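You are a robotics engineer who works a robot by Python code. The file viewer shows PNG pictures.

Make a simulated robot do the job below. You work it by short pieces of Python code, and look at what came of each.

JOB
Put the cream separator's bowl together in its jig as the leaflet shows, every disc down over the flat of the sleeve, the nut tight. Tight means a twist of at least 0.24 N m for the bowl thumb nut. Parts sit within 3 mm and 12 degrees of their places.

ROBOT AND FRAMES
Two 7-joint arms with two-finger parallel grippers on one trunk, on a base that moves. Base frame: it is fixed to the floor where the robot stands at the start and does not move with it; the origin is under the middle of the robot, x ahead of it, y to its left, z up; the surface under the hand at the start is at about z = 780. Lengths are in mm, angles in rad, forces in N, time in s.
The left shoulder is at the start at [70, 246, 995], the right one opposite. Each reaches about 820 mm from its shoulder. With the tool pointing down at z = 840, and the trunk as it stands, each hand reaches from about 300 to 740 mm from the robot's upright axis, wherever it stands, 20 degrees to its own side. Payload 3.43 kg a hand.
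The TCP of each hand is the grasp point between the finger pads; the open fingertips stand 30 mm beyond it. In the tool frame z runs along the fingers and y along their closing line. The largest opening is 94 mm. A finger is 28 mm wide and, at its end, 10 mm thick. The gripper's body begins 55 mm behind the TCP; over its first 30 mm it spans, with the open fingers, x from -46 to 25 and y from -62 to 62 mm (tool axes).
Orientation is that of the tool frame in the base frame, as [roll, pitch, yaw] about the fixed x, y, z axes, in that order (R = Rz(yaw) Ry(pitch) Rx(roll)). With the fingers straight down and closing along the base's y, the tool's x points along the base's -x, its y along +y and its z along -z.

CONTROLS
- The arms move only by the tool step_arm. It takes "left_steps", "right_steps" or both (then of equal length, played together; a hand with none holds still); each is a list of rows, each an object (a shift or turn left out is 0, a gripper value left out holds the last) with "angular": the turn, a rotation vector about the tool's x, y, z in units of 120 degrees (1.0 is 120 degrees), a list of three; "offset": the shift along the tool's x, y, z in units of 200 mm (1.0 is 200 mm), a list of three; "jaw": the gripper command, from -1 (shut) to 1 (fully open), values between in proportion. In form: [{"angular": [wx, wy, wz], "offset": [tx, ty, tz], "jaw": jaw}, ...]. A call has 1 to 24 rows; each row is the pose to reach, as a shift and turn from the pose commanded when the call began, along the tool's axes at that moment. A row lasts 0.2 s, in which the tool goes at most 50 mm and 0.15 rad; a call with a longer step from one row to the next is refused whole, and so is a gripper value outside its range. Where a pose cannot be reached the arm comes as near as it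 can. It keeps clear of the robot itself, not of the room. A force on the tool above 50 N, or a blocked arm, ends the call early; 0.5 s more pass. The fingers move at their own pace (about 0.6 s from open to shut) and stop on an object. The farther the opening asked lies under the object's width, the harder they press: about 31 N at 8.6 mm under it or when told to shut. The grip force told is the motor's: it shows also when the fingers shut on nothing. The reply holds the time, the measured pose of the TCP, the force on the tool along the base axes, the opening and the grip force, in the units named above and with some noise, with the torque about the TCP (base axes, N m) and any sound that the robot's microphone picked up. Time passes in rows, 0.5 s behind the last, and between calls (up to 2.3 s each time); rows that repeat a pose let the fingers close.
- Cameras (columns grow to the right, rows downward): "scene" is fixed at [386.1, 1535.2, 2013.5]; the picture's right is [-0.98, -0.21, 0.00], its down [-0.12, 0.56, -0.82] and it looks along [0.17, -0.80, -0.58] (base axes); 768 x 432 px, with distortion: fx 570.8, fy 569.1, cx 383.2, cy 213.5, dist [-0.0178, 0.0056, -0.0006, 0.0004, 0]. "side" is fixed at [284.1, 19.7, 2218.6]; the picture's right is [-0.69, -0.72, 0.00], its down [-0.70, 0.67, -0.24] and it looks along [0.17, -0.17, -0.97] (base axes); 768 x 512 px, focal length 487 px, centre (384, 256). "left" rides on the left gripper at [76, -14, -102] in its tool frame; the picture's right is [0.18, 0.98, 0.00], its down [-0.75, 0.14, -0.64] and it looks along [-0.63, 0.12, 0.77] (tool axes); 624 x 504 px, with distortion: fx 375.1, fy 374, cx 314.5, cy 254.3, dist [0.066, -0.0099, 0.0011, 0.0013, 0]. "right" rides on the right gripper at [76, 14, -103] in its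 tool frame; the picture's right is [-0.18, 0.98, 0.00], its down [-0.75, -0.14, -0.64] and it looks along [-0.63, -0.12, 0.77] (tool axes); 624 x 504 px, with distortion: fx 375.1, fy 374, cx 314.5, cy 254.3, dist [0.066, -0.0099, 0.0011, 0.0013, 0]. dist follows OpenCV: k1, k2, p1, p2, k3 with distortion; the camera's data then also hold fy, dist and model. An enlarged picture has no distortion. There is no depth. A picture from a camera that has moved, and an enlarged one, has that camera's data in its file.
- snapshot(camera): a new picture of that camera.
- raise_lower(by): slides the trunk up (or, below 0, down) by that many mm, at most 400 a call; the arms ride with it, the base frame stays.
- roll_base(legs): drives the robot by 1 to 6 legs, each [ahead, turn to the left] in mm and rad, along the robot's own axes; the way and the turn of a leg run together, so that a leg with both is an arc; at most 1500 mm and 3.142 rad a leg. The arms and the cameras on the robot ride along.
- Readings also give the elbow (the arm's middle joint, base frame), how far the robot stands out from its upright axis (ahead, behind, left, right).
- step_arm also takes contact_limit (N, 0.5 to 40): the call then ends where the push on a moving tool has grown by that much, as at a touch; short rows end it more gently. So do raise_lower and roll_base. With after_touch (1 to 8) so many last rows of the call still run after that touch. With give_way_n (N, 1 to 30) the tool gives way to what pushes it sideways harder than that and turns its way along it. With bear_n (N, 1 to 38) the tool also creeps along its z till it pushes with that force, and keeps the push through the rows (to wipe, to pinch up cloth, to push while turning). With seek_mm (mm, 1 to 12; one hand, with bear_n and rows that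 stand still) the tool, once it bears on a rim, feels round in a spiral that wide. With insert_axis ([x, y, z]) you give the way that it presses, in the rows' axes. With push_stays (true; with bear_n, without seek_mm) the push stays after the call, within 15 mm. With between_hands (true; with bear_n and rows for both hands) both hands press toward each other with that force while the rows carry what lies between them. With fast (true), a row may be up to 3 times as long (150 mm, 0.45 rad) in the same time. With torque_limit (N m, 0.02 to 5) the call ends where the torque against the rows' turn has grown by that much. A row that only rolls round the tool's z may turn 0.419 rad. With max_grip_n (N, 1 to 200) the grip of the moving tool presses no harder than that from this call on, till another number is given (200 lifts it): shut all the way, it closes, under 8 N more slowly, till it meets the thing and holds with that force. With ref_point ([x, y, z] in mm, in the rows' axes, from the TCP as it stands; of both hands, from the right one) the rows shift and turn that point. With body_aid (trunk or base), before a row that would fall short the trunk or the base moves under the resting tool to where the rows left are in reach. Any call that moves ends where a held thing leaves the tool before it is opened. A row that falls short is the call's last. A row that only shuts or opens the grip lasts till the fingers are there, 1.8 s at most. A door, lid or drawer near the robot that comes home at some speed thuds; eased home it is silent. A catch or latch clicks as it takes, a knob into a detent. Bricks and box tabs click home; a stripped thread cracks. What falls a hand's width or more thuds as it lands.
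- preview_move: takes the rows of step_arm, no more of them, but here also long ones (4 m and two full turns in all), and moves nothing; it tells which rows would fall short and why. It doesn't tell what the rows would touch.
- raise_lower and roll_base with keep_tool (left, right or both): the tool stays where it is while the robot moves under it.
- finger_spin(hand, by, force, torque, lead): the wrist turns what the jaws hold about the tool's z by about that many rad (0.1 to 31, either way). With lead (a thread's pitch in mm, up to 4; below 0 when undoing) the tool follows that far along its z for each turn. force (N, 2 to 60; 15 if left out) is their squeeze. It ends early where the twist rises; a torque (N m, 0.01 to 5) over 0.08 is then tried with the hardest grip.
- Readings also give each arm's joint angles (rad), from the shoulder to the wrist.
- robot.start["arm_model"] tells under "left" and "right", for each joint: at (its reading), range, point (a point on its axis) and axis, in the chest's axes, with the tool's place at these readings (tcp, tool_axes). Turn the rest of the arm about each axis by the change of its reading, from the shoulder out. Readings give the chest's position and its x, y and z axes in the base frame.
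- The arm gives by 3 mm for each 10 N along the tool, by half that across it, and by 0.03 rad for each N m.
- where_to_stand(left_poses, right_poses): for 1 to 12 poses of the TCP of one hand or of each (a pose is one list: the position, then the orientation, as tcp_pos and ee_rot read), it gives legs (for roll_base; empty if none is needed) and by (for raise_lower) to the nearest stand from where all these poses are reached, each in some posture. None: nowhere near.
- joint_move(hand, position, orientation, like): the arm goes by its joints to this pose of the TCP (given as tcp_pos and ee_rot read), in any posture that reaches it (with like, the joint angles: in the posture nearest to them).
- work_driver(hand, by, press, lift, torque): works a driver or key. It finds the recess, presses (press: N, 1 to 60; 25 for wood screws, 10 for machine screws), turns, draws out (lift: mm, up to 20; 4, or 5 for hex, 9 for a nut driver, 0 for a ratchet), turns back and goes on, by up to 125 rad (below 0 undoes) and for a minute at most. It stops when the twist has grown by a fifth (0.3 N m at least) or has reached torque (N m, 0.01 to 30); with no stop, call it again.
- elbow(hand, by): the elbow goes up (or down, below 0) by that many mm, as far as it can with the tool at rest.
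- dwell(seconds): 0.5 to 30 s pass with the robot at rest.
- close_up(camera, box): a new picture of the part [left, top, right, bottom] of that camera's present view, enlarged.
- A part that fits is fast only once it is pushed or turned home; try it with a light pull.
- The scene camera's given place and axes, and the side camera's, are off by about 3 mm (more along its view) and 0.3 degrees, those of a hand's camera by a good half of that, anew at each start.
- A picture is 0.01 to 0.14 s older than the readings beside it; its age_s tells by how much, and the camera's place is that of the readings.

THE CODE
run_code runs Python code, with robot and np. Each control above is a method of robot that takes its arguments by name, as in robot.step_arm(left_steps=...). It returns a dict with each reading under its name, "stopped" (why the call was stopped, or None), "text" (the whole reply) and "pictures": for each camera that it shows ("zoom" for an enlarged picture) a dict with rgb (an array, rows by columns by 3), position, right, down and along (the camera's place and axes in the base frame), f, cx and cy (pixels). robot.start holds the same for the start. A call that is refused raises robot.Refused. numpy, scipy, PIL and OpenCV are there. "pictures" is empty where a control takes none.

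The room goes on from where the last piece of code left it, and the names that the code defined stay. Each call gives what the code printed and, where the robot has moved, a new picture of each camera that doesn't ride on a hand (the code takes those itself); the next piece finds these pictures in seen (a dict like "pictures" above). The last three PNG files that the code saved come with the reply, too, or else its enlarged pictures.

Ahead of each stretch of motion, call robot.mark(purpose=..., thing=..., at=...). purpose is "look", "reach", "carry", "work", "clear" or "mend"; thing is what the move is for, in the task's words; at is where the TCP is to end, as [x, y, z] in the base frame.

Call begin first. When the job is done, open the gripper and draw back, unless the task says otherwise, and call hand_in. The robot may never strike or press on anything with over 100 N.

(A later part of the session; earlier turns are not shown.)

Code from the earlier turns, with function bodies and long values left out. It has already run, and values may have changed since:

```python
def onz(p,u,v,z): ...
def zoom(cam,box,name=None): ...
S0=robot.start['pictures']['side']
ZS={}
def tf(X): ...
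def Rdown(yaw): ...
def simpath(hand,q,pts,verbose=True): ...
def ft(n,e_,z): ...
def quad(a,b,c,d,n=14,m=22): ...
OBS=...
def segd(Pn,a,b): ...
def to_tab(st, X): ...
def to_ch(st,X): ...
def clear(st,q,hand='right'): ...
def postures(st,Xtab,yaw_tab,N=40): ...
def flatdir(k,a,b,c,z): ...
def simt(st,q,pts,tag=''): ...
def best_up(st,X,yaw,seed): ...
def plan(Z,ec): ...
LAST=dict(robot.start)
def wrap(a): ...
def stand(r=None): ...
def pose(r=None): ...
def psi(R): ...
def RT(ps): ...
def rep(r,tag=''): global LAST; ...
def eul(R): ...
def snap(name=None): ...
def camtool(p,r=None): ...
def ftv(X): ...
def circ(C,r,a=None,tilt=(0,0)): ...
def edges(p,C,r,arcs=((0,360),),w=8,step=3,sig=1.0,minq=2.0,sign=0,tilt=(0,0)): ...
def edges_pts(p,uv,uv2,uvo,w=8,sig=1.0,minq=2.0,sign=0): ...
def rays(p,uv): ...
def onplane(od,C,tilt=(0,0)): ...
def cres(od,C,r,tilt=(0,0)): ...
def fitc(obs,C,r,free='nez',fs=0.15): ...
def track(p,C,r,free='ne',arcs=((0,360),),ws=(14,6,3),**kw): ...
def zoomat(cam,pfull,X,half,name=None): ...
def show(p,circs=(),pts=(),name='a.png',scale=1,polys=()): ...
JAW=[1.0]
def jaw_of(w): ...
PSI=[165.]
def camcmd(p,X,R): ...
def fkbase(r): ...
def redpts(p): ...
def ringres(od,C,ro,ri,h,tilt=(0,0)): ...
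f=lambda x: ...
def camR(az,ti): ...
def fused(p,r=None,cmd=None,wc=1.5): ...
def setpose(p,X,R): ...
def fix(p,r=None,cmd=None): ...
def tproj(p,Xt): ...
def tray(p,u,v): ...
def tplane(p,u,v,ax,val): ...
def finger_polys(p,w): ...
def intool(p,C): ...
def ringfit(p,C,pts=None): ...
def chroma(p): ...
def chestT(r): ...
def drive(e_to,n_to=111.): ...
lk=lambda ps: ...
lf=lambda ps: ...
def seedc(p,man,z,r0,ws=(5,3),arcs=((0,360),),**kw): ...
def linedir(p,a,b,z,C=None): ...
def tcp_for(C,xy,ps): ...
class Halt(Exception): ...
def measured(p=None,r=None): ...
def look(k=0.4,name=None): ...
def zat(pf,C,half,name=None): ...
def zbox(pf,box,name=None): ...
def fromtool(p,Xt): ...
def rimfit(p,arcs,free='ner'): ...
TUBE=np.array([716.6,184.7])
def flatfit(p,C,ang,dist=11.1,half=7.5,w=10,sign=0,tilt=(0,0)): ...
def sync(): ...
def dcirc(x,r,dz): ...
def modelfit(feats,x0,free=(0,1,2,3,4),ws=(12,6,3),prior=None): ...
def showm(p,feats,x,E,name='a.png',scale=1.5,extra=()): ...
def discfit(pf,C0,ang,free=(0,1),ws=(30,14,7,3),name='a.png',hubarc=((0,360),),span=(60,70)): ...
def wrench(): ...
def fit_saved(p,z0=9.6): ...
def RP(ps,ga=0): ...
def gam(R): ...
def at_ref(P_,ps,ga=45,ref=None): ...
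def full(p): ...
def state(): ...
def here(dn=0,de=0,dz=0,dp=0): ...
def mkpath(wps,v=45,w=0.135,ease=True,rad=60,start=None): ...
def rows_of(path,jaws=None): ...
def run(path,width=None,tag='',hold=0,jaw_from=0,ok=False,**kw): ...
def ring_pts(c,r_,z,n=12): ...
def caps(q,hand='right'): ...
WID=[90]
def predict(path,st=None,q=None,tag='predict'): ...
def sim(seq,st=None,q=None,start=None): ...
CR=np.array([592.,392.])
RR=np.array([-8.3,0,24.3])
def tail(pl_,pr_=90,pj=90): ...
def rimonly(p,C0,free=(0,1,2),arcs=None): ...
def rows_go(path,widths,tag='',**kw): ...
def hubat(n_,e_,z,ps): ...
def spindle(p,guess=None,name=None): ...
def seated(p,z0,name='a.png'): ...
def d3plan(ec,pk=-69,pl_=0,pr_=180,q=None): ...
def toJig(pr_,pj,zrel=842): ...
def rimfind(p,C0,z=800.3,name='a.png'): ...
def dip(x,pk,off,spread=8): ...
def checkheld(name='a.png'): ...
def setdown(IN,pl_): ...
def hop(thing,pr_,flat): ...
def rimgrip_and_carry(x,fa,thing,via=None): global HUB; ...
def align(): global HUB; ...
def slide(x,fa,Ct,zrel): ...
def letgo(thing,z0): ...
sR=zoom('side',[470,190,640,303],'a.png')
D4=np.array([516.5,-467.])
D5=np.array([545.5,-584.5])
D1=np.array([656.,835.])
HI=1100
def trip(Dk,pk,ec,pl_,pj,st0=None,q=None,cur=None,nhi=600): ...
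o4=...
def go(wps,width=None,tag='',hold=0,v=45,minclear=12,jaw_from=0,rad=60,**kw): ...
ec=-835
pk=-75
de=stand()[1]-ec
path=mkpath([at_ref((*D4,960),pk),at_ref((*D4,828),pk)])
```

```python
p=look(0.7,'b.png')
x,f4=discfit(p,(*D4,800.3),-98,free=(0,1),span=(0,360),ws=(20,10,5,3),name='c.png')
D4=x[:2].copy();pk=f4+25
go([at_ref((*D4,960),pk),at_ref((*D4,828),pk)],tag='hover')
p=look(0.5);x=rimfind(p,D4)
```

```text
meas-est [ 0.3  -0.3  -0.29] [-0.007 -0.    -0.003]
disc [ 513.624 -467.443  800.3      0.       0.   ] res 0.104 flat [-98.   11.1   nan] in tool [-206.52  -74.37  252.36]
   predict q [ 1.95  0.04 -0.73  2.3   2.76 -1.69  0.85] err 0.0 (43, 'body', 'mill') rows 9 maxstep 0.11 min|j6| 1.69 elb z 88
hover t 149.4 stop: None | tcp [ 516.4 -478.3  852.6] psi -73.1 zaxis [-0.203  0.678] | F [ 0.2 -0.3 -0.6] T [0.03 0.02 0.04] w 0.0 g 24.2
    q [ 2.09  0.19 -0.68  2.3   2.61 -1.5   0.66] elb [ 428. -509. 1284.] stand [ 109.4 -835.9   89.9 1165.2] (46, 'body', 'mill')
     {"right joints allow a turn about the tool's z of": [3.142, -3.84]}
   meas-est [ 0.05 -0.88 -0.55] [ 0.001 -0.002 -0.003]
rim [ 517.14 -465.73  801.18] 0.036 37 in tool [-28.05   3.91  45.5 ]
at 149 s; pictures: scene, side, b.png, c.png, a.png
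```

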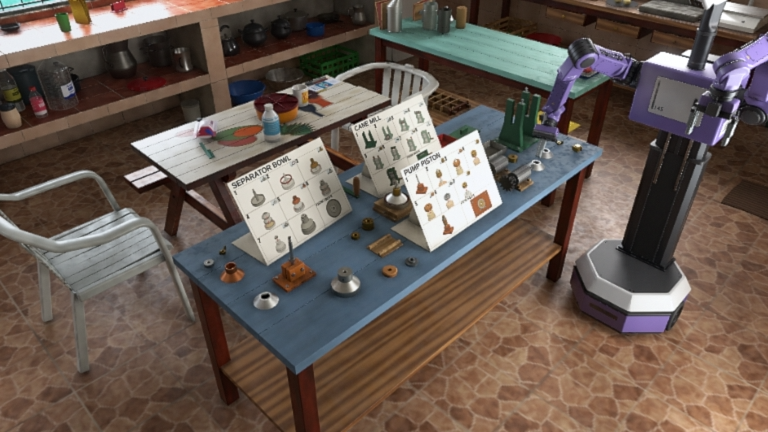

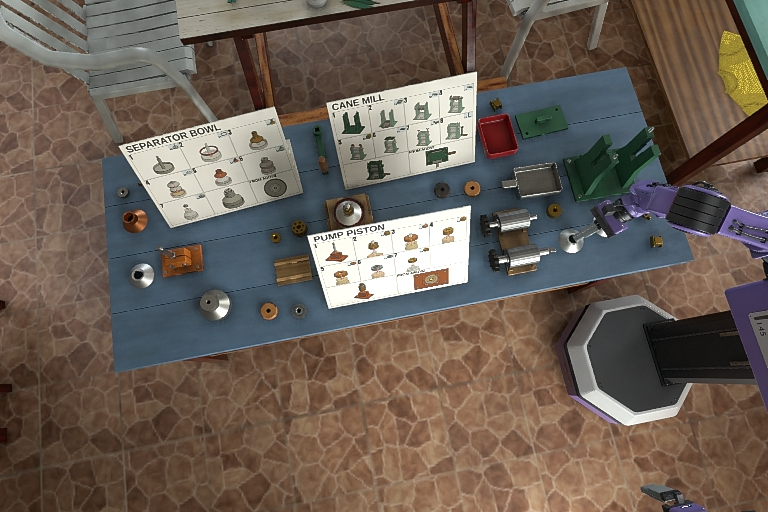

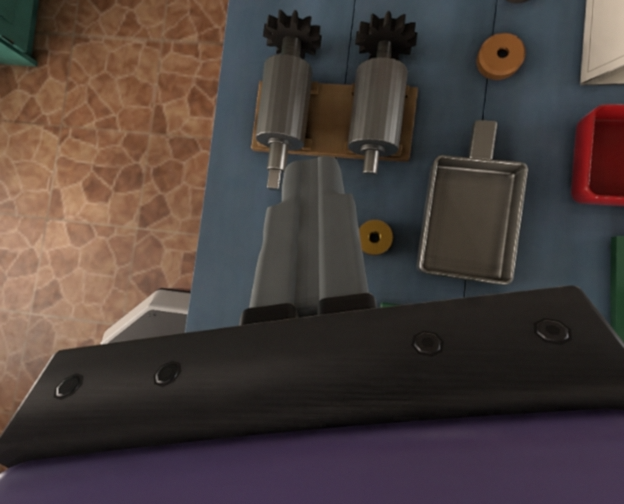

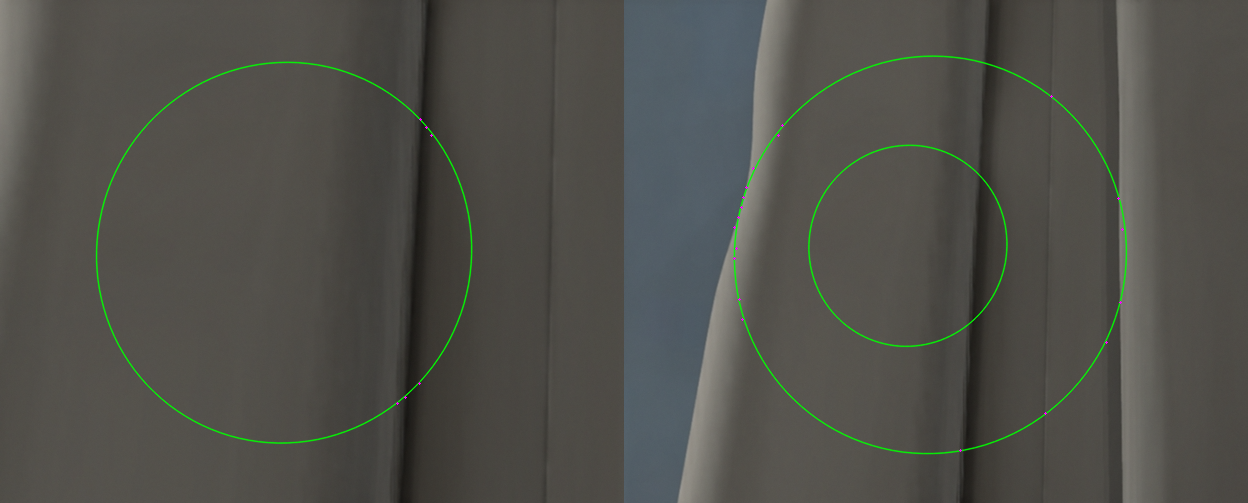

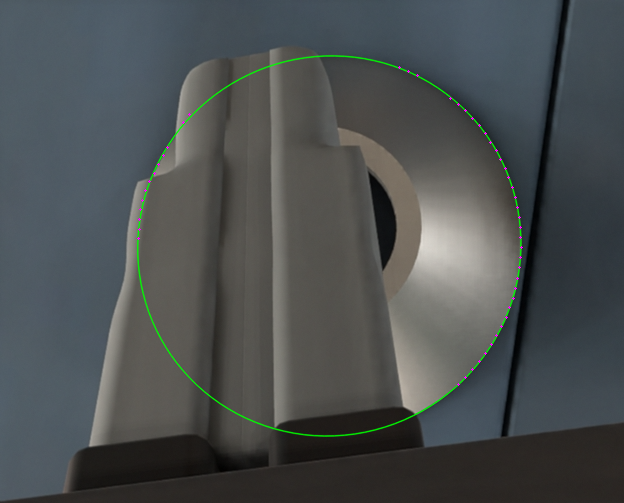

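```python
import inspect
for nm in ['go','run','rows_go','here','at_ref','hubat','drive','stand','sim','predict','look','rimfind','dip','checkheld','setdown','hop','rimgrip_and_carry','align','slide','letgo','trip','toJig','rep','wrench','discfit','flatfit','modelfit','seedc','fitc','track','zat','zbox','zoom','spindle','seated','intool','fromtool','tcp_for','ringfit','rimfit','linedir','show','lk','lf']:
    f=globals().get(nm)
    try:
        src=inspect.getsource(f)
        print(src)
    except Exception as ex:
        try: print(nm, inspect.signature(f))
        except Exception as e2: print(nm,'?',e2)
print(x,pk,PSI,JAW,stand())
```

```text
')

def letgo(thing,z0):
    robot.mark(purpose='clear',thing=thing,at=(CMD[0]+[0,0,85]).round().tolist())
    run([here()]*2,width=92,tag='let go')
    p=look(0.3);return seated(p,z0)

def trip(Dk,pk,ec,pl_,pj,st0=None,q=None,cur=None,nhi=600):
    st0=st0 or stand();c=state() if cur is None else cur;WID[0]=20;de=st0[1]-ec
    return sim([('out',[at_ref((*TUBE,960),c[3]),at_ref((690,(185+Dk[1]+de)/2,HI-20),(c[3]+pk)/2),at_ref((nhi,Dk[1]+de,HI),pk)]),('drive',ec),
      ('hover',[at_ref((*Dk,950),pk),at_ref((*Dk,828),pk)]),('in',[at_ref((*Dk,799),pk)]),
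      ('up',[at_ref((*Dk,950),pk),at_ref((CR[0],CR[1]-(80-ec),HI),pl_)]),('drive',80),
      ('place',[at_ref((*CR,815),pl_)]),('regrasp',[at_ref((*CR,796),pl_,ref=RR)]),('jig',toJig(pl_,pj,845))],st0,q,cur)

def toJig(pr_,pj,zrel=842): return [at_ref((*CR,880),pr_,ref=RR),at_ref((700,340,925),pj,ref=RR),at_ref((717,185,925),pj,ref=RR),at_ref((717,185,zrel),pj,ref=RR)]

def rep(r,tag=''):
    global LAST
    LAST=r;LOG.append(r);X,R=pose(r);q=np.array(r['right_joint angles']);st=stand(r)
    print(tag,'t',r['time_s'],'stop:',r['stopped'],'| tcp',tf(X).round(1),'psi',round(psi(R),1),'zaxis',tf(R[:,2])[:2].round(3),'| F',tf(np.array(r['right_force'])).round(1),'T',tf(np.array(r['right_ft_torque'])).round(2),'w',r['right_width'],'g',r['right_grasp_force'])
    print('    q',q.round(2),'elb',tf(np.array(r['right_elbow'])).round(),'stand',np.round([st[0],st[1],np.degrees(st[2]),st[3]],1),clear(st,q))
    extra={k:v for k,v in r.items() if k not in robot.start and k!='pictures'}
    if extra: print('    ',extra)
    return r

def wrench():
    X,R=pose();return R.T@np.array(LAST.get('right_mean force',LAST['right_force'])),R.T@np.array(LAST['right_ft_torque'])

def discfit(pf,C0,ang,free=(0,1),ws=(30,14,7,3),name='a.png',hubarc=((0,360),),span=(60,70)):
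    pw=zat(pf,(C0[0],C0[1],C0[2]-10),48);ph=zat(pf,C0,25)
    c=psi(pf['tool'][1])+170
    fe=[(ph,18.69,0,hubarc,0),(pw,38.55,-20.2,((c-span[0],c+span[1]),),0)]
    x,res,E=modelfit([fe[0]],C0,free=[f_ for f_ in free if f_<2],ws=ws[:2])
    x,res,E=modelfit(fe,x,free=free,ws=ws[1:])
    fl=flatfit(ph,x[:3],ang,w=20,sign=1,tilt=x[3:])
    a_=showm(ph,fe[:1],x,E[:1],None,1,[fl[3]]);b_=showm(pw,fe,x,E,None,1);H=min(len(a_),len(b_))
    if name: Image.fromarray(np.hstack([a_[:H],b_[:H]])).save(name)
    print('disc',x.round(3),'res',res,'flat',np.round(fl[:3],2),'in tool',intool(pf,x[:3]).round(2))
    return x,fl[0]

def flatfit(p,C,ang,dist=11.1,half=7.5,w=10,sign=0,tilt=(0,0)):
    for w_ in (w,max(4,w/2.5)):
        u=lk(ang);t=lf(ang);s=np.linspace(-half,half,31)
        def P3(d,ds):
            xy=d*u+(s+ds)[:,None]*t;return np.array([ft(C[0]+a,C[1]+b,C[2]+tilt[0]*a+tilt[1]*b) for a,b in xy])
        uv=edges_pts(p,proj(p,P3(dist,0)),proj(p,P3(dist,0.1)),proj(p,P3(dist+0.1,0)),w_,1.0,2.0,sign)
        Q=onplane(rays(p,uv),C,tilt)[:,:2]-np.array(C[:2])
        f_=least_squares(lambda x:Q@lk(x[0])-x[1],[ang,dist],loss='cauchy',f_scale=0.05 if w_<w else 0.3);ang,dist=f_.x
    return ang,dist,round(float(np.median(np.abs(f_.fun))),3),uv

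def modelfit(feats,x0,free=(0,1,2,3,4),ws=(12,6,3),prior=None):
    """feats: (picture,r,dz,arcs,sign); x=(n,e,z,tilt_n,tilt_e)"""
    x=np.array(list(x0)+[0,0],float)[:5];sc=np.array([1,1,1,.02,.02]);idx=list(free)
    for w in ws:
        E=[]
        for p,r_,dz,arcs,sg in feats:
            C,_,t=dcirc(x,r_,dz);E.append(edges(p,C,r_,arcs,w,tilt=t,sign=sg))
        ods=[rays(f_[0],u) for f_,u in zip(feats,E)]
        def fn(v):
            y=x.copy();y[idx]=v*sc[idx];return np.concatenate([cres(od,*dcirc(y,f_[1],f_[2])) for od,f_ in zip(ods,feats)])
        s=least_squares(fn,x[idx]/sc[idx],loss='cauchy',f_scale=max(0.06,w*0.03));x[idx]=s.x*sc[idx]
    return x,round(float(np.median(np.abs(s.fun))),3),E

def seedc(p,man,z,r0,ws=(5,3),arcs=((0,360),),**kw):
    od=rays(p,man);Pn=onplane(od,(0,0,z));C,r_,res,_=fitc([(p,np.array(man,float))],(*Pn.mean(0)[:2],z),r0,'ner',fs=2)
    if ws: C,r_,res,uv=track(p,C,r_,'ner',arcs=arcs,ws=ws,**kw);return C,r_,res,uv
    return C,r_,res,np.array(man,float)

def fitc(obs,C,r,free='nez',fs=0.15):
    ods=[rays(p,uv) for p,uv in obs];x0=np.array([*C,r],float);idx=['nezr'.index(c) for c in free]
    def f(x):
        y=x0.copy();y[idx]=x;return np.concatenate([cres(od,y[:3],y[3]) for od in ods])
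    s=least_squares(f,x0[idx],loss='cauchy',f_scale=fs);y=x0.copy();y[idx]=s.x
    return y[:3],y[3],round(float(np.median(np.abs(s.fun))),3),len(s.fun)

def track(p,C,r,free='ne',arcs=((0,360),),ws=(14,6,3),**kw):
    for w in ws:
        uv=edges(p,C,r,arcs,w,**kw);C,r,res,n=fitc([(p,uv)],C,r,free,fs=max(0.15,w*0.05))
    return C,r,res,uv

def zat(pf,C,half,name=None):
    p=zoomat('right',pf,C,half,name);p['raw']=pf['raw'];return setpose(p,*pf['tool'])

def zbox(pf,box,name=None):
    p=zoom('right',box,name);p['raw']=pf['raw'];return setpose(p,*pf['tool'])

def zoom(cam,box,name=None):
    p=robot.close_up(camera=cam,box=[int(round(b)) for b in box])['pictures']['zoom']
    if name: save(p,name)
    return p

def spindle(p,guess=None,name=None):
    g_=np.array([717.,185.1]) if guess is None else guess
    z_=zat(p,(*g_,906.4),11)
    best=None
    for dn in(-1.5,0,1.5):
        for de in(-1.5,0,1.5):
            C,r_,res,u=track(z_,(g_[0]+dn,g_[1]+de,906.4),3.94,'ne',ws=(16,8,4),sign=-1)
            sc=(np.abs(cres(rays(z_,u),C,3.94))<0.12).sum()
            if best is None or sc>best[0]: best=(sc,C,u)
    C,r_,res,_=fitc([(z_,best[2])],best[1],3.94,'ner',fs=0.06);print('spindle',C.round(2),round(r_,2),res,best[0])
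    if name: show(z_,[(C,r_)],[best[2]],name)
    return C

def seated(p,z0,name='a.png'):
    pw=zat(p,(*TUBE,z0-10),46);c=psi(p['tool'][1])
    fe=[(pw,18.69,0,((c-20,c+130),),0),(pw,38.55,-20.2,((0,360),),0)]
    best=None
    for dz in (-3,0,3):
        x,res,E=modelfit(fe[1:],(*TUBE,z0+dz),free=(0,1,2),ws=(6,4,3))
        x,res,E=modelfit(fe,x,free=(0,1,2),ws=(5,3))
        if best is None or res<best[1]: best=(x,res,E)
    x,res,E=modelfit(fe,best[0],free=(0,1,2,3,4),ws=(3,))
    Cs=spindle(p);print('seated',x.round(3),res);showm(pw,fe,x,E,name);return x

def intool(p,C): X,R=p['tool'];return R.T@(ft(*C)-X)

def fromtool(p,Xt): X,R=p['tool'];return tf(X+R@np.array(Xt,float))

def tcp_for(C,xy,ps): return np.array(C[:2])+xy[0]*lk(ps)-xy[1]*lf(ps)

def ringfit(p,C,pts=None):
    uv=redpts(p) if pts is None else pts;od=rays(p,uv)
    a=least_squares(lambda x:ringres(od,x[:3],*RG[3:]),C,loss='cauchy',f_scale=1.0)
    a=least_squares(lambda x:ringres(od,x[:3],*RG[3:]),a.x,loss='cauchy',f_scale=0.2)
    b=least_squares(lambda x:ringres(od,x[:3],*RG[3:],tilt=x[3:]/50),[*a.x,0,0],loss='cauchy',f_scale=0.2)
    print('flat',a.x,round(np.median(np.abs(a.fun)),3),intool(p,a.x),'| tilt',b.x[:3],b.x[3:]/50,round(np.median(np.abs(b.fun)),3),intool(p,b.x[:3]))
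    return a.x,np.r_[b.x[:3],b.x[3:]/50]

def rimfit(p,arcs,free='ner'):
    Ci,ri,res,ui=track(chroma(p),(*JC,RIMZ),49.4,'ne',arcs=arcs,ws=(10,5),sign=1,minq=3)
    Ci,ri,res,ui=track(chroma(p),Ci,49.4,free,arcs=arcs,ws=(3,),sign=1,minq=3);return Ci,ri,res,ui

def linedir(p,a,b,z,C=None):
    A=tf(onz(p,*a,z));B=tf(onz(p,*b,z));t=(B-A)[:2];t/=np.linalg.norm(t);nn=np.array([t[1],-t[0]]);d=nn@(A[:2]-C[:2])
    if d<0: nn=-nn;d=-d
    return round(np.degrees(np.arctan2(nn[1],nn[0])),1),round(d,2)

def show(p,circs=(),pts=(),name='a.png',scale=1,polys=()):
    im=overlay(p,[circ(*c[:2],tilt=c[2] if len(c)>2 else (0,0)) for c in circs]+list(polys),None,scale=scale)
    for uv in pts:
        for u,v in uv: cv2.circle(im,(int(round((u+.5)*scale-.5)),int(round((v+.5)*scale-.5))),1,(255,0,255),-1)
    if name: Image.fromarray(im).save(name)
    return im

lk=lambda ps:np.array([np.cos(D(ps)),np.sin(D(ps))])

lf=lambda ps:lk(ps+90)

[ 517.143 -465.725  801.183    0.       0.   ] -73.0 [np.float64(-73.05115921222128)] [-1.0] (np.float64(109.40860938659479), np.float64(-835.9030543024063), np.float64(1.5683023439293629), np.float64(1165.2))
at 149 s; pictures: none, as the robot has not moved
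```

```python
robot.mark(purpose='reach',thing='disc 3',at=ft(*at_ref((x[0],x[1],799),pk)[:3]).round().tolist())
dip(x,pk,0,spread=12)
print(LAST['right_width'],LAST['right_grasp_force'])
p=look(0.3,'b.png')
```

```text
predict q [ 2.    0.24 -0.62  2.22  2.64 -1.5   0.62] err 0.0 (37, 'body', 'mill') rows 5 maxstep 0.03 min|j6| 1.5 elb z 92
dip t 151.2 stop: None | tcp [ 520.1 -474.7  824.2] psi -73.1 zaxis [-0.204  0.677] | F [ 0.1 -0.   0.4] T [0.01 0.03 0.04] w 0.0 g 24.4
    q [ 2.03  0.28 -0.61  2.22  2.61 -1.45  0.58] elb [ 454. -512. 1267.] stand [ 108.7 -835.    89.9 1165.3] (38, 'body', 'mill')
     {"right joints allow a turn about the tool's z of": [3.316, -3.84]}
spread t 151.9 stop: None | tcp [ 520.4 -474.5  824.7] psi -72.8 zaxis [-0.207  0.676] | F [-0.4  0.8 -0.6] T [ 0.04 -0.02  0.03] w 9.3 g 0.1
    q [ 2.03  0.28 -0.62  2.22  2.6  -1.45  0.58] elb [ 452. -510. 1264.] stand [ 108.6 -835.    89.9 1165.3] (37, 'body', 'mill')
     {'left_mean force': [-0.34, -0.08, 0.26], 'right_mean force': [0.01, 0.24, 0.23], "right joints allow a turn about the tool's z of": [3.316, -3.84]}
9.3 0.1
   meas-est [0.62 1.65 0.84] [-0.001 -0.001  0.001]
at 152 s; pictures: scene, side, b.png
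```

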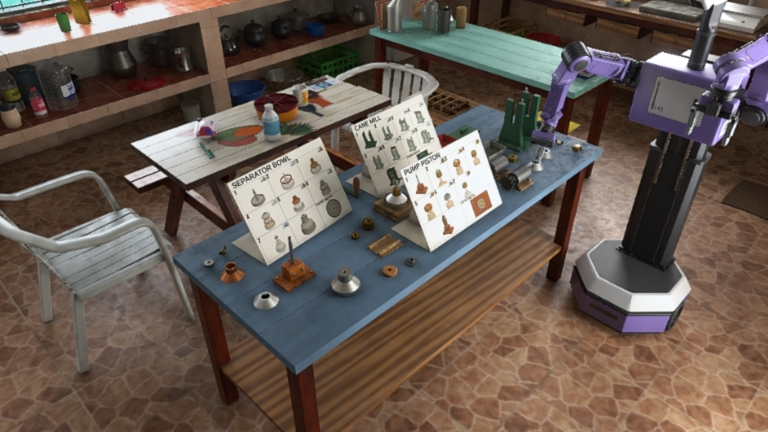

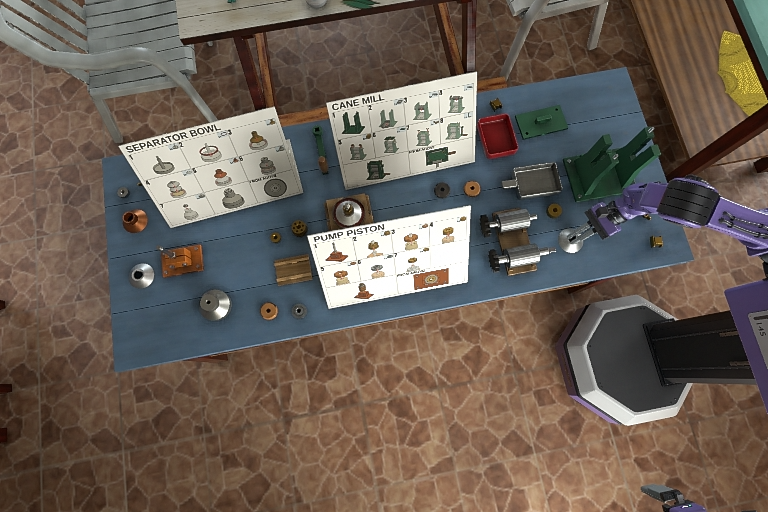

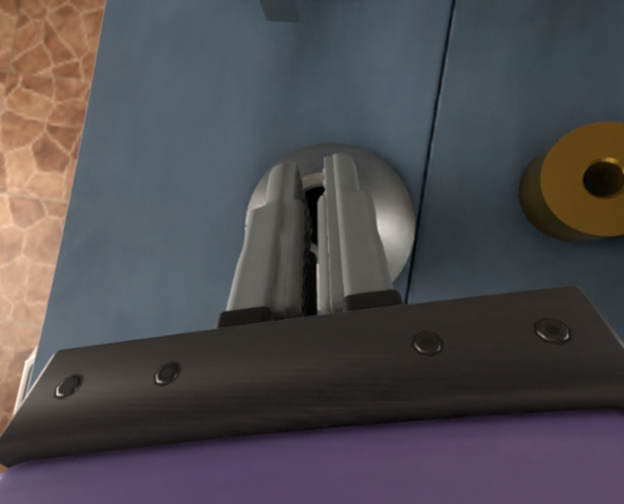

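```python
robot.mark(purpose='carry',thing='disc 3',at=ft(*at_ref((*CR,813.5),0)[:3]).round().tolist())
run([here(dz=d) for d in (3,9,18,26)],tag='lift')
IN=checkheld();print(IN)
```

```text
lift t 153.5 stop: None | tcp [ 521.  -476.   849.7] psi -72.9 zaxis [-0.206  0.677] | F [0.8 0.2 0.6] T [0.   0.   0.02] w 9.3 g 0.0
    q [ 2.12  0.25 -0.67  2.28  2.55 -1.44  0.61] elb [ 446. -519. 1287.] stand [ 108.8 -834.9   89.9 1165.3] (43, 'wrist', 'mill')
     {"right joints allow a turn about the tool's z of": [3.142, -3.84]}
   meas-est [ 0.2  -0.45 -0.6 ] [ 0.     0.    -0.001]
rim [ 517.97 -465.49  827.5 ] 0.02 52 in tool [-8.52  0.53 24.11]
[-8.519  0.528 24.106]
at 153 s; pictures: scene, side, a.png
```

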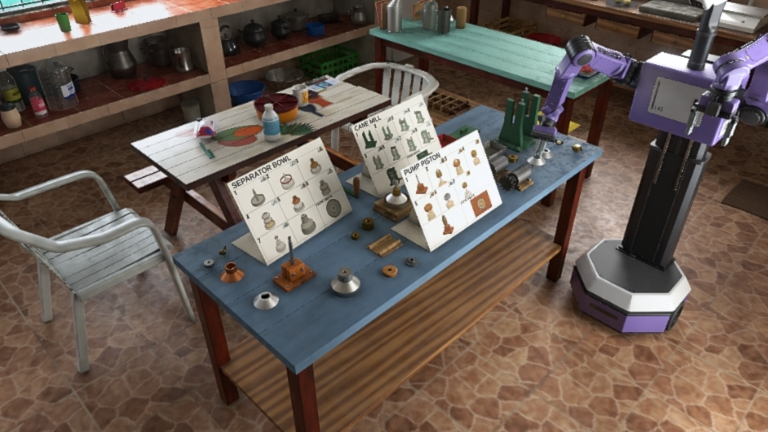

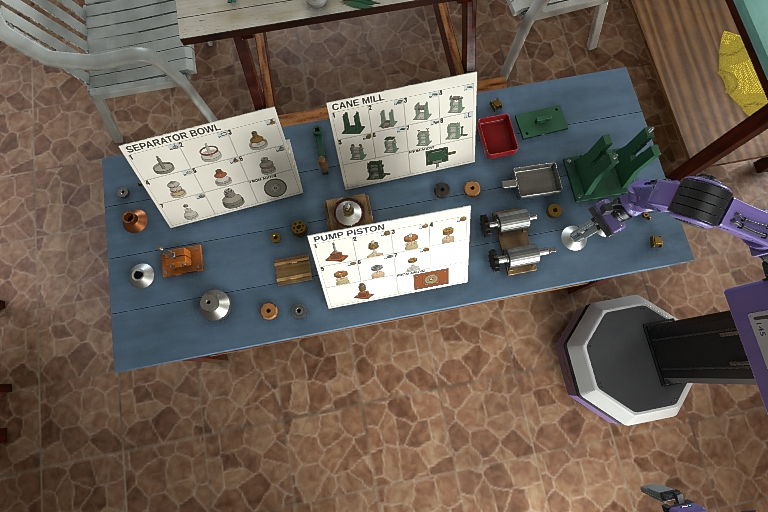

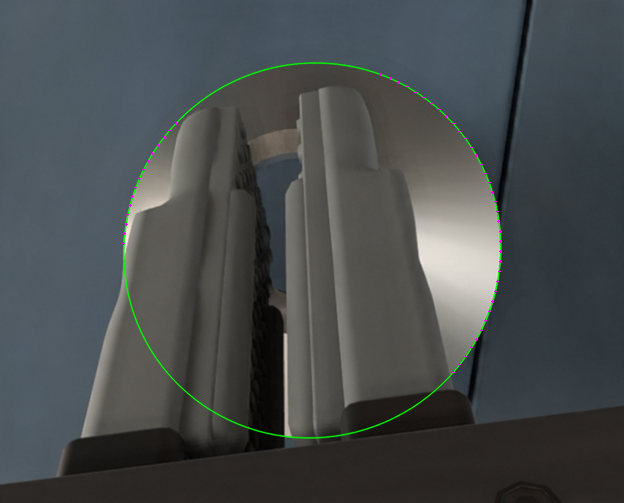

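```python
WID[0]=20
e0=stand()[1]
st_,q_,c_=sim([('up',[at_ref((*x[:2],950),pk),at_ref((CR[0],CR[1]-(80-e0),HI),0)]),('drive',80),('place',[at_ref((*CR,821),0,ref=IN)]),('regrasp',[at_ref((*CR,796),0,ref=RR)]),('jig',toJig(0,25,858))])
```

```text
up q [ 2.61  0.22 -1.11  1.68  1.48 -2.32  1.09] err 0.0 (29, 'body', 'mill') rows 14 maxstep 0.17 min|j6| 1.42 elb z 232
   place q [ 1.9   0.49 -0.79  1.54  1.55 -1.79  0.49] err 0.0 (43, 'body', 'pump') rows 8 maxstep 0.14 min|j6| 1.79 elb z 60
   regrasp q [ 1.83  0.52 -0.74  1.49  1.57 -1.76  0.48] err 0.0 (66, 'fore', 'pump') rows 1 maxstep 0.07 min|j6| 1.76 elb z 40
   jig q [ 1.83  0.79 -1.06  1.35  1.23 -1.88 -0.05] err 0.0 (0, 'fing', 'spindle') rows 11 maxstep 0.14 min|j6| 1.78 elb z 33
at 153 s; pictures: none, as the robot has not moved
```

```python
go([at_ref((*x[:2],950),pk),at_ref((CR[0],CR[1]-(80-e0),HI),0)],tag='up')
drive(80)
go([at_ref((*CR,821),0,ref=IN)],tag='over cradle')
IN=checkheld();print(IN)
```

```text
predict q [ 2.61  0.22 -1.11  1.68  1.48 -2.32  1.09] err 0.0 (29, 'body', 'mill') rows 14 maxstep 0.17 min|j6| 1.42 elb z 232
up t 156.6 stop: None | tcp [ 603.6 -523.3 1125.7] psi -0.1 zaxis [-0.703 -0.001] | F [-0.4  0.4 -0.6] T [-0.01 -0.03 -0.02] w 9.3 g 0.0
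    q [ 2.61  0.22 -1.11  1.67  1.48 -2.32  1.09] elb [ 444. -614. 1395.] stand [ 108.7 -835.    89.9 1165.1] (97, 'fing', 'mill')
     {"right joints allow a turn about the tool's z of": [1.92, -4.189]}
drive t 161.5 stop: None | tcp [ 610.2  381.6 1125. ] psi -0.5 zaxis [-0.703  0.007] | F [-0.1  0.   0. ] T [ 0.   -0.02  0.01] w 9.2 g 0.0
    q [ 2.61  0.22 -1.11  1.67  1.48 -2.32  1.09] elb [ 449.  294. 1396.] stand [ 113.5   71.3   89.5 1163.8] (81, 'fing', 'pump')
   predict q [ 1.9   0.46 -0.78  1.54  1.56 -1.79  0.51] err 0.0 (42, 'body', 'pump') rows 8 maxstep 0.13 min|j6| 1.79 elb z 62
over cradle t 163.6 stop: None | tcp [604.2 392.7 843.6] psi -0.2 zaxis [-0.705  0.005] | F [-0.5  1.1 -0.8] T [0.01 0.03 0.  ] w 9.2 g 0.1
    q [ 1.92  0.47 -0.77  1.54  1.55 -1.78  0.52] elb [ 512.  381. 1229.] stand [ 114.1   72.8   89.5 1162.3] (68, 'fore', 'pump')
     {"right joints allow a turn about the tool's z of": [2.443, -3.491]}
   meas-est [ 2.17  1.32 -0.12] [-0.    -0.003 -0.005]
rim [592.49 392.47 820.94] 0.023 52 in tool [-8.39  0.56 24.26]
[-8.388  0.558 24.256]
at 164 s; pictures: scene, side, a.png
```

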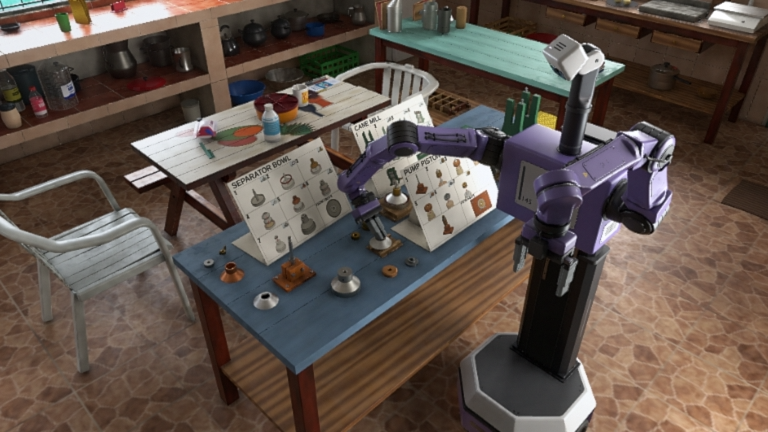

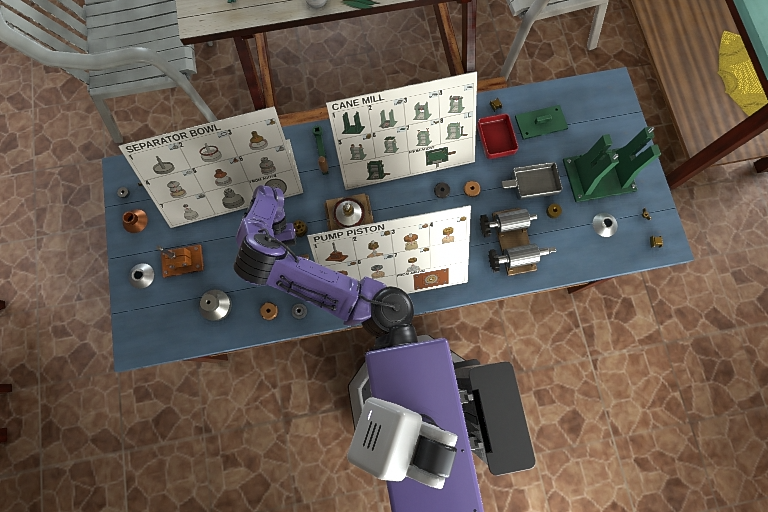

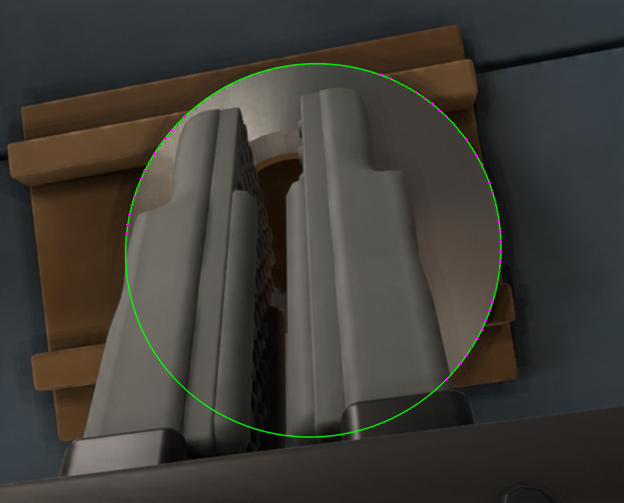

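```python
setdown(IN,0)
x,fa=hop('disc 3',0,-25)
```

```text
predict q [ 1.9   0.48 -0.76  1.53  1.55 -1.77  0.5 ] err 0.0 (66, 'fore', 'pump') rows 5 maxstep 0.01 min|j6| 1.77 elb z 59
set t 165.2 stop: stopped in row 5 (right hand): the force on the tool changed by as much as was asked; the commanded pose now lies on the row's line, as far along as the tool got | tcp [604.9 392.1 838.9] psi 0.2 zaxis [-0.707 -0.003] | F [ 0.1 -0.2  1.3] T [ 0.    0.01 -0.01] w 9.2 g 0.2
    q [ 1.9   0.48 -0.76  1.52  1.54 -1.77  0.51] elb [ 512.  381. 1221.] stand [ 114.3   72.6   89.5 1162.4] (68, 'fore', 'pump')
     {"right joints allow a turn about the tool's z of": [2.443, -3.491], 'stopped in row 5 (right hand)': "the force on the tool changed by as much as was asked; the commanded pose now lies on the row's line, as far along as the tool got"}
hub z 815.507120819007
hop t 167.6 stop: None | tcp [604.8 393.3 854.2] psi 0.2 zaxis [-0.705  0.   ] | F [0.3 0.2 0.2] T [0.04 0.05 0.01] w 90.1 g 0.1
    q [ 1.95  0.47 -0.79  1.56  1.52 -1.78  0.52] elb [ 513.  381. 1235.] stand [ 114.2   72.7   89.5 1162.4] (71, 'fore', 'pump')
     {'left_mean force': [-0.25, 0.01, -0.48], 'right_mean force': [0.05, 0.06, 0.06], "right joints allow a turn about the tool's z of": [2.443, -3.491]}
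   meas-est [ 1.64  1.   -0.34] [-0.    -0.003  0.002]
disc [592.267 392.367 814.99   -0.006   0.   ] res 0.027 flat [-27.14  10.98   0.  ] in tool [-19.49  -0.04  36.11]
at 168 s; pictures: scene, side, a.png
```

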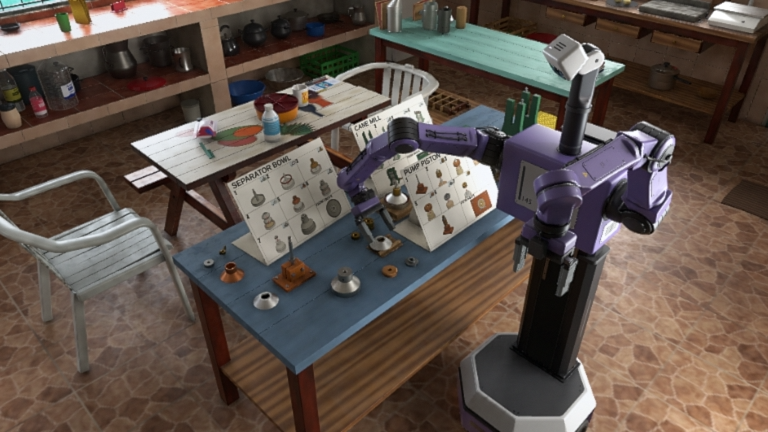

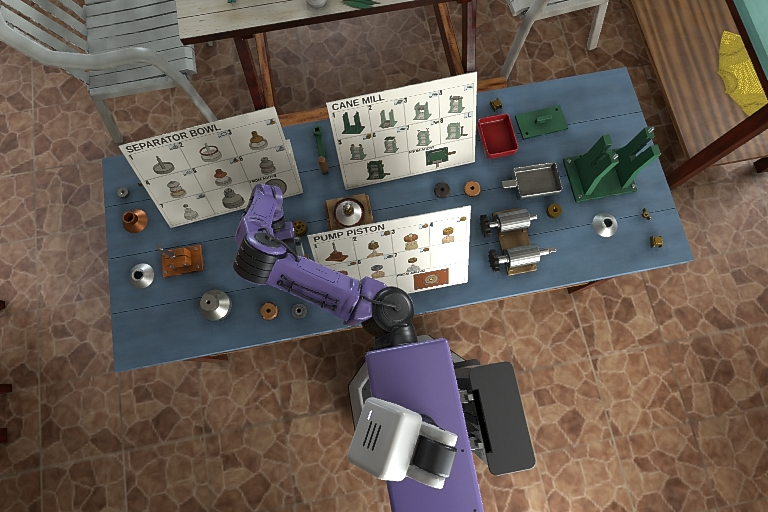

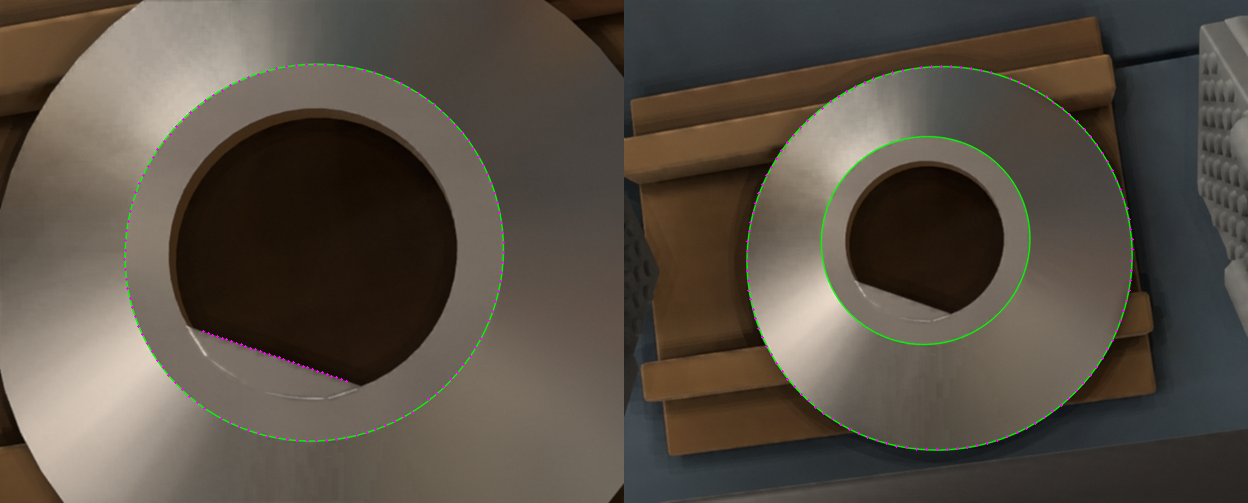

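```python
rimgrip_and_carry(x,fa,'disc 3')
x,fa,Cs,Ct=align()
```

```text
predict q [ 1.85  0.5  -0.72  1.49  1.54 -1.74  0.5 ] err 0.0 (63, 'fore', 'pump') rows 4 maxstep 0.04 min|j6| 1.74 elb z 45
down t 168.8 stop: None | tcp [604.8 393.3 819. ] psi 0.2 zaxis [-0.705  0.   ] | F [0.3 0.8 0.4] T [ 0.02 -0.03 -0.02] w 90.1 g 0.1
    q [ 1.84  0.5  -0.72  1.48  1.55 -1.74  0.5 ] elb [ 519.  380. 1210.] stand [ 114.1   73.3   89.5 1164.7] (64, 'fore', 'pump')
     {"right joints allow a turn about the tool's z of": [2.443, -3.491]}
grip t 169.9 stop: None | tcp [604.5 392.9 818.7] psi 0.2 zaxis [-0.705 -0.002] | F [ 0.2 -1.3  1.5] T [-0.03 -0.05  0.  ] w 77.2 g 25.1
    q [ 1.84  0.5  -0.72  1.48  1.55 -1.74  0.5 ] elb [ 521.  383. 1206.] stand [ 114.    73.2   89.5 1164.7] (65, 'fore', 'pump')
     {'left_mean force': [0.26, -0.3, -0.03], 'right_mean force': [-0.01, 0.15, 0.12], "right joints allow a turn about the tool's z of": [2.443, -3.491]}
   predict q [ 1.86  0.73 -1.09  1.4   1.2  -1.87 -0.08] err 0.0 (20, 'fing', 'spindle') rows 13 maxstep 0.17 min|j6| 1.76 elb z 44
to jig t 173.1 stop: None | tcp [728.4 190.  895.9] psi 27.2 zaxis [-0.624 -0.327] | F [ 0.1 -0.9  0.3] T [ 0.02  0.04 -0.01] w 77.2 g 24.8
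    q [ 1.89  0.72 -1.1   1.41  1.19 -1.88 -0.07] elb [ 572.  332. 1211.] stand [ 113.5   73.2   89.5 1160.3] (29, 'fing2', 'spindle')
     {"right joints allow a turn about the tool's z of": [3.142, -3.491]}
   meas-est [ 0.81 -0.16  1.85] [-0.004 -0.004 -0.003]
disc [718.043 185.006 891.463  -0.008   0.001] res 0.02 flat [ 0.22 10.96  0.  ] in tool [ 5.11 -0.01  9.94]
spindle [716.52 185.45 906.4 ] 3.94 0.018 120
tube [716.463 186.036 875.6  ] 0.078 23
at 173 s; pictures: scene, side, a.png
```

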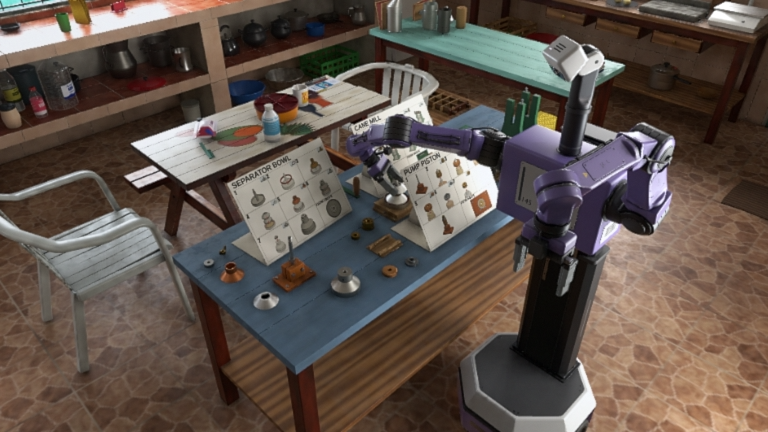

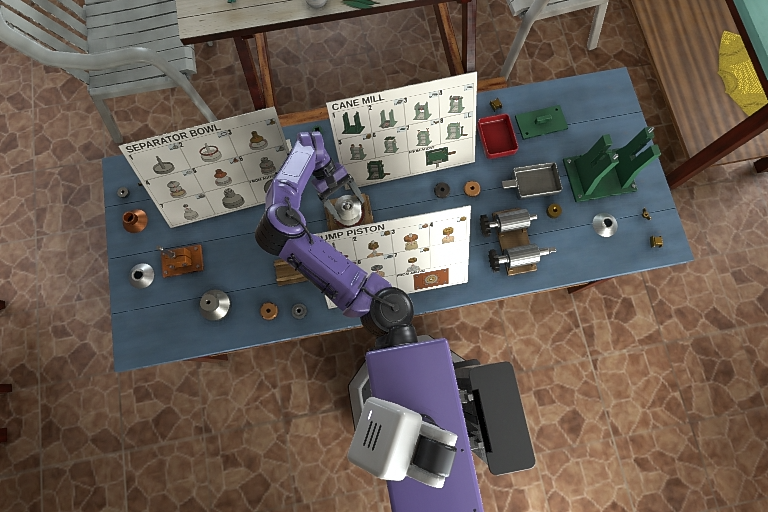

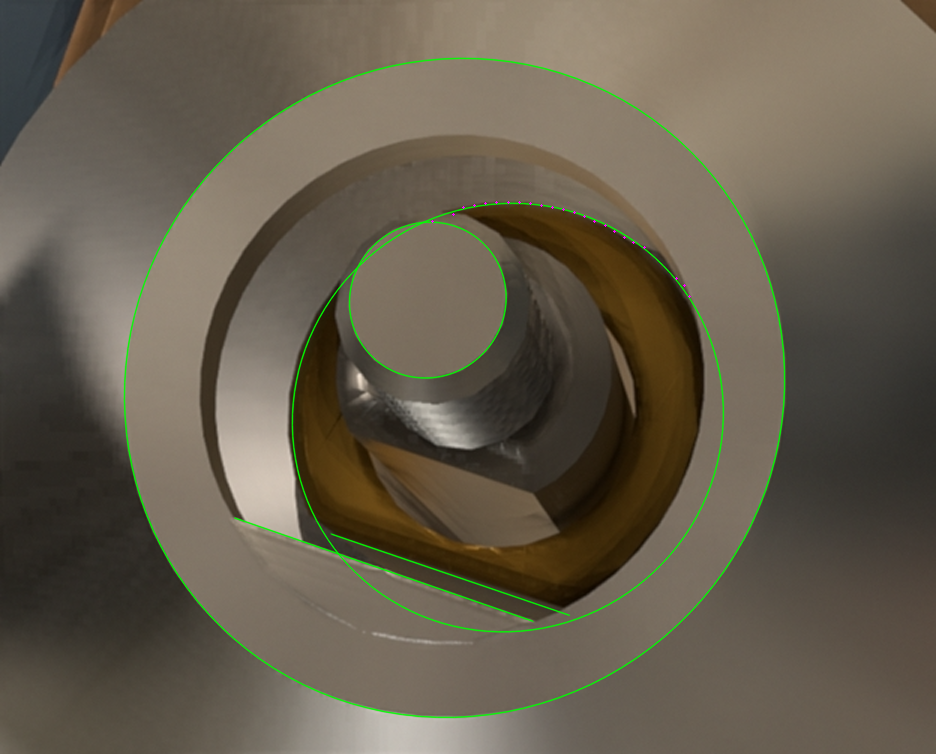

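```python
p=look(0.5);zt=zat(p,(*TUBE,888),22);c=psi(p['tool'][1])
for arcs in [((c+115,c+185),(c+232,c+290)),((c+115,c+185),(c+240,c+275))]:
    Ct2,rt,res,ut=track(zt,(716.2,185.7,875.6),13.6,'ne',arcs=arcs,ws=(8,5,3),sign=0);print(Ct2,res,len(ut))
    Ct3,rt3,res3,_=fitc([(zt,ut)],Ct2,13.6,'ner');print(Ct3,rt3,res3)
show(zt,[(Ct2,13.6),(Cs,3.94)],[ut],'a.png',scale=1.5)
```

```text
[716.501 185.762 875.6  ] 0.021 40
[716.502 185.764 875.6  ] 13.601116845111523 0.021
[716.5   185.768 875.6  ] 0.019 33
[716.487 185.752 875.6  ] 13.585981051333642 0.017
at 173 s; pictures: a.png
```

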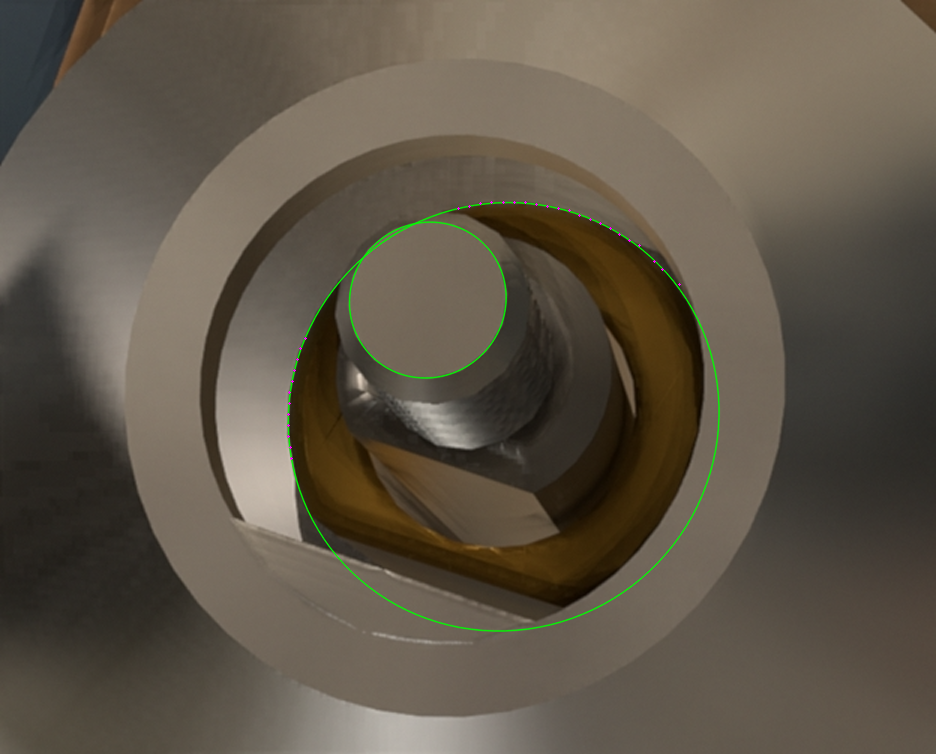

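```python
slide(x,fa,Ct2,860)
p=look(0.3);pw=zat(p,(*TUBE,860),50,'a.png')
```

```text
predict q [ 1.81  0.77 -1.01  1.36  1.19 -1.83 -0.07] err 0.0 (28, 'fing', 'spindle') rows 8 maxstep 0.01 min|j6| 1.83 elb z 31
slide t 175.1 stop: None | tcp [726.1 192.8 864.9] psi 27.3 zaxis [-0.624 -0.328] | F [-0.8 -0.4  0.1] T [-0.02 -0.02 -0.02] w 77.2 g 24.2
    q [ 1.82  0.76 -1.01  1.36  1.18 -1.82 -0.07] elb [ 580.  328. 1191.] stand [ 113.6   73.3   89.5 1160.3] (30, 'fing', 'spindle')
     {"right joints allow a turn about the tool's z of": [2.967, -3.491]}
   meas-est [0.13 1.31 0.67] [-0.004 -0.003 -0.002]
at 175 s; pictures: scene, side, a.png
```

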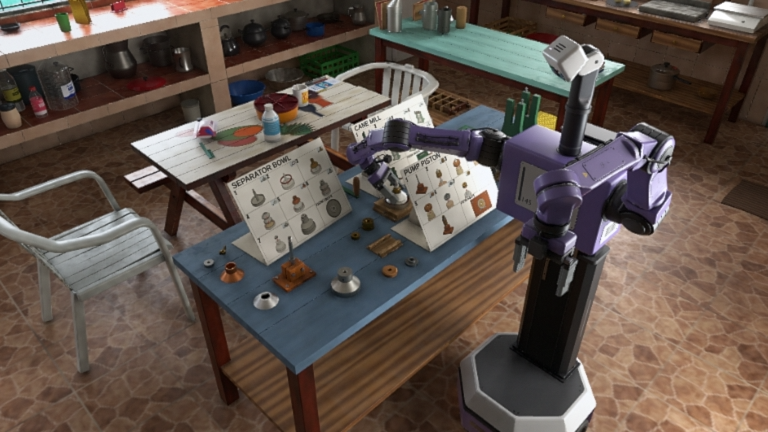

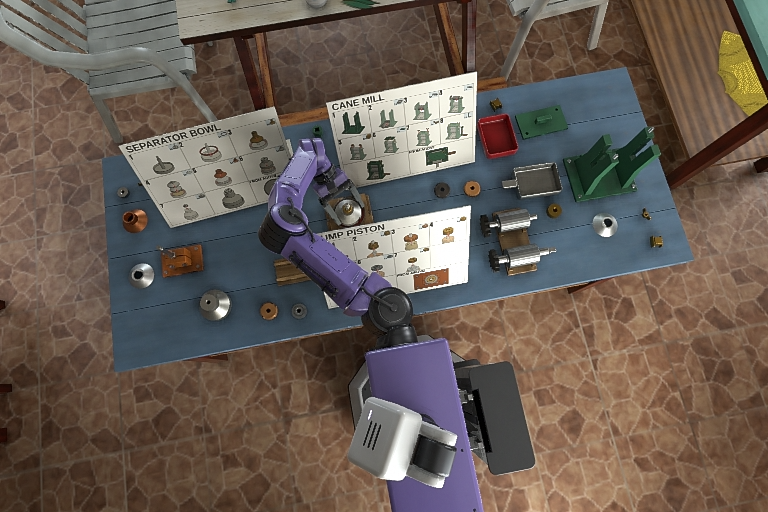

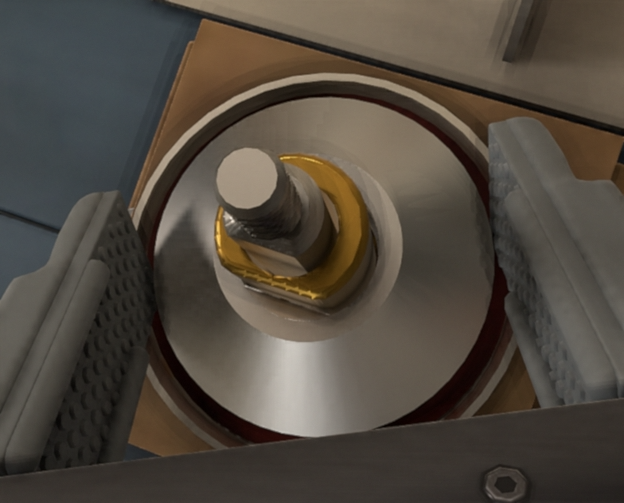

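```python
xs=letgo('disc 3',853.5)
zz=zoom('side',(580,200,630,250),'b.png')
print(D5,D1)
```

```text
let go t 175.6 stop: None | tcp [726.3 192.8 864.6] psi 27.7 zaxis [-0.627 -0.323] | F [ 0.1 -0.7  0.6] T [ 0.02 -0.03  0.01] w 92.1 g 0.0
    q [ 1.83  0.77 -1.01  1.36  1.18 -1.83 -0.07] elb [ 581.  327. 1194.] stand [ 113.6   73.4   89.5 1160.3] (30, 'fing', 'spindle')
     {"right joints allow a turn about the tool's z of": [2.967, -3.491]}
   meas-est [0.52 1.27 0.69] [ 0.004 -0.002  0.002]
spindle [717.15 185.2  906.4 ] 3.98 0.019 120
seated [716.416 186.294 853.634  -0.003   0.   ] 0.02
[ 545.5 -584.5] [656. 835.]
at 176 s; pictures: scene, side, a.png, b.png
```

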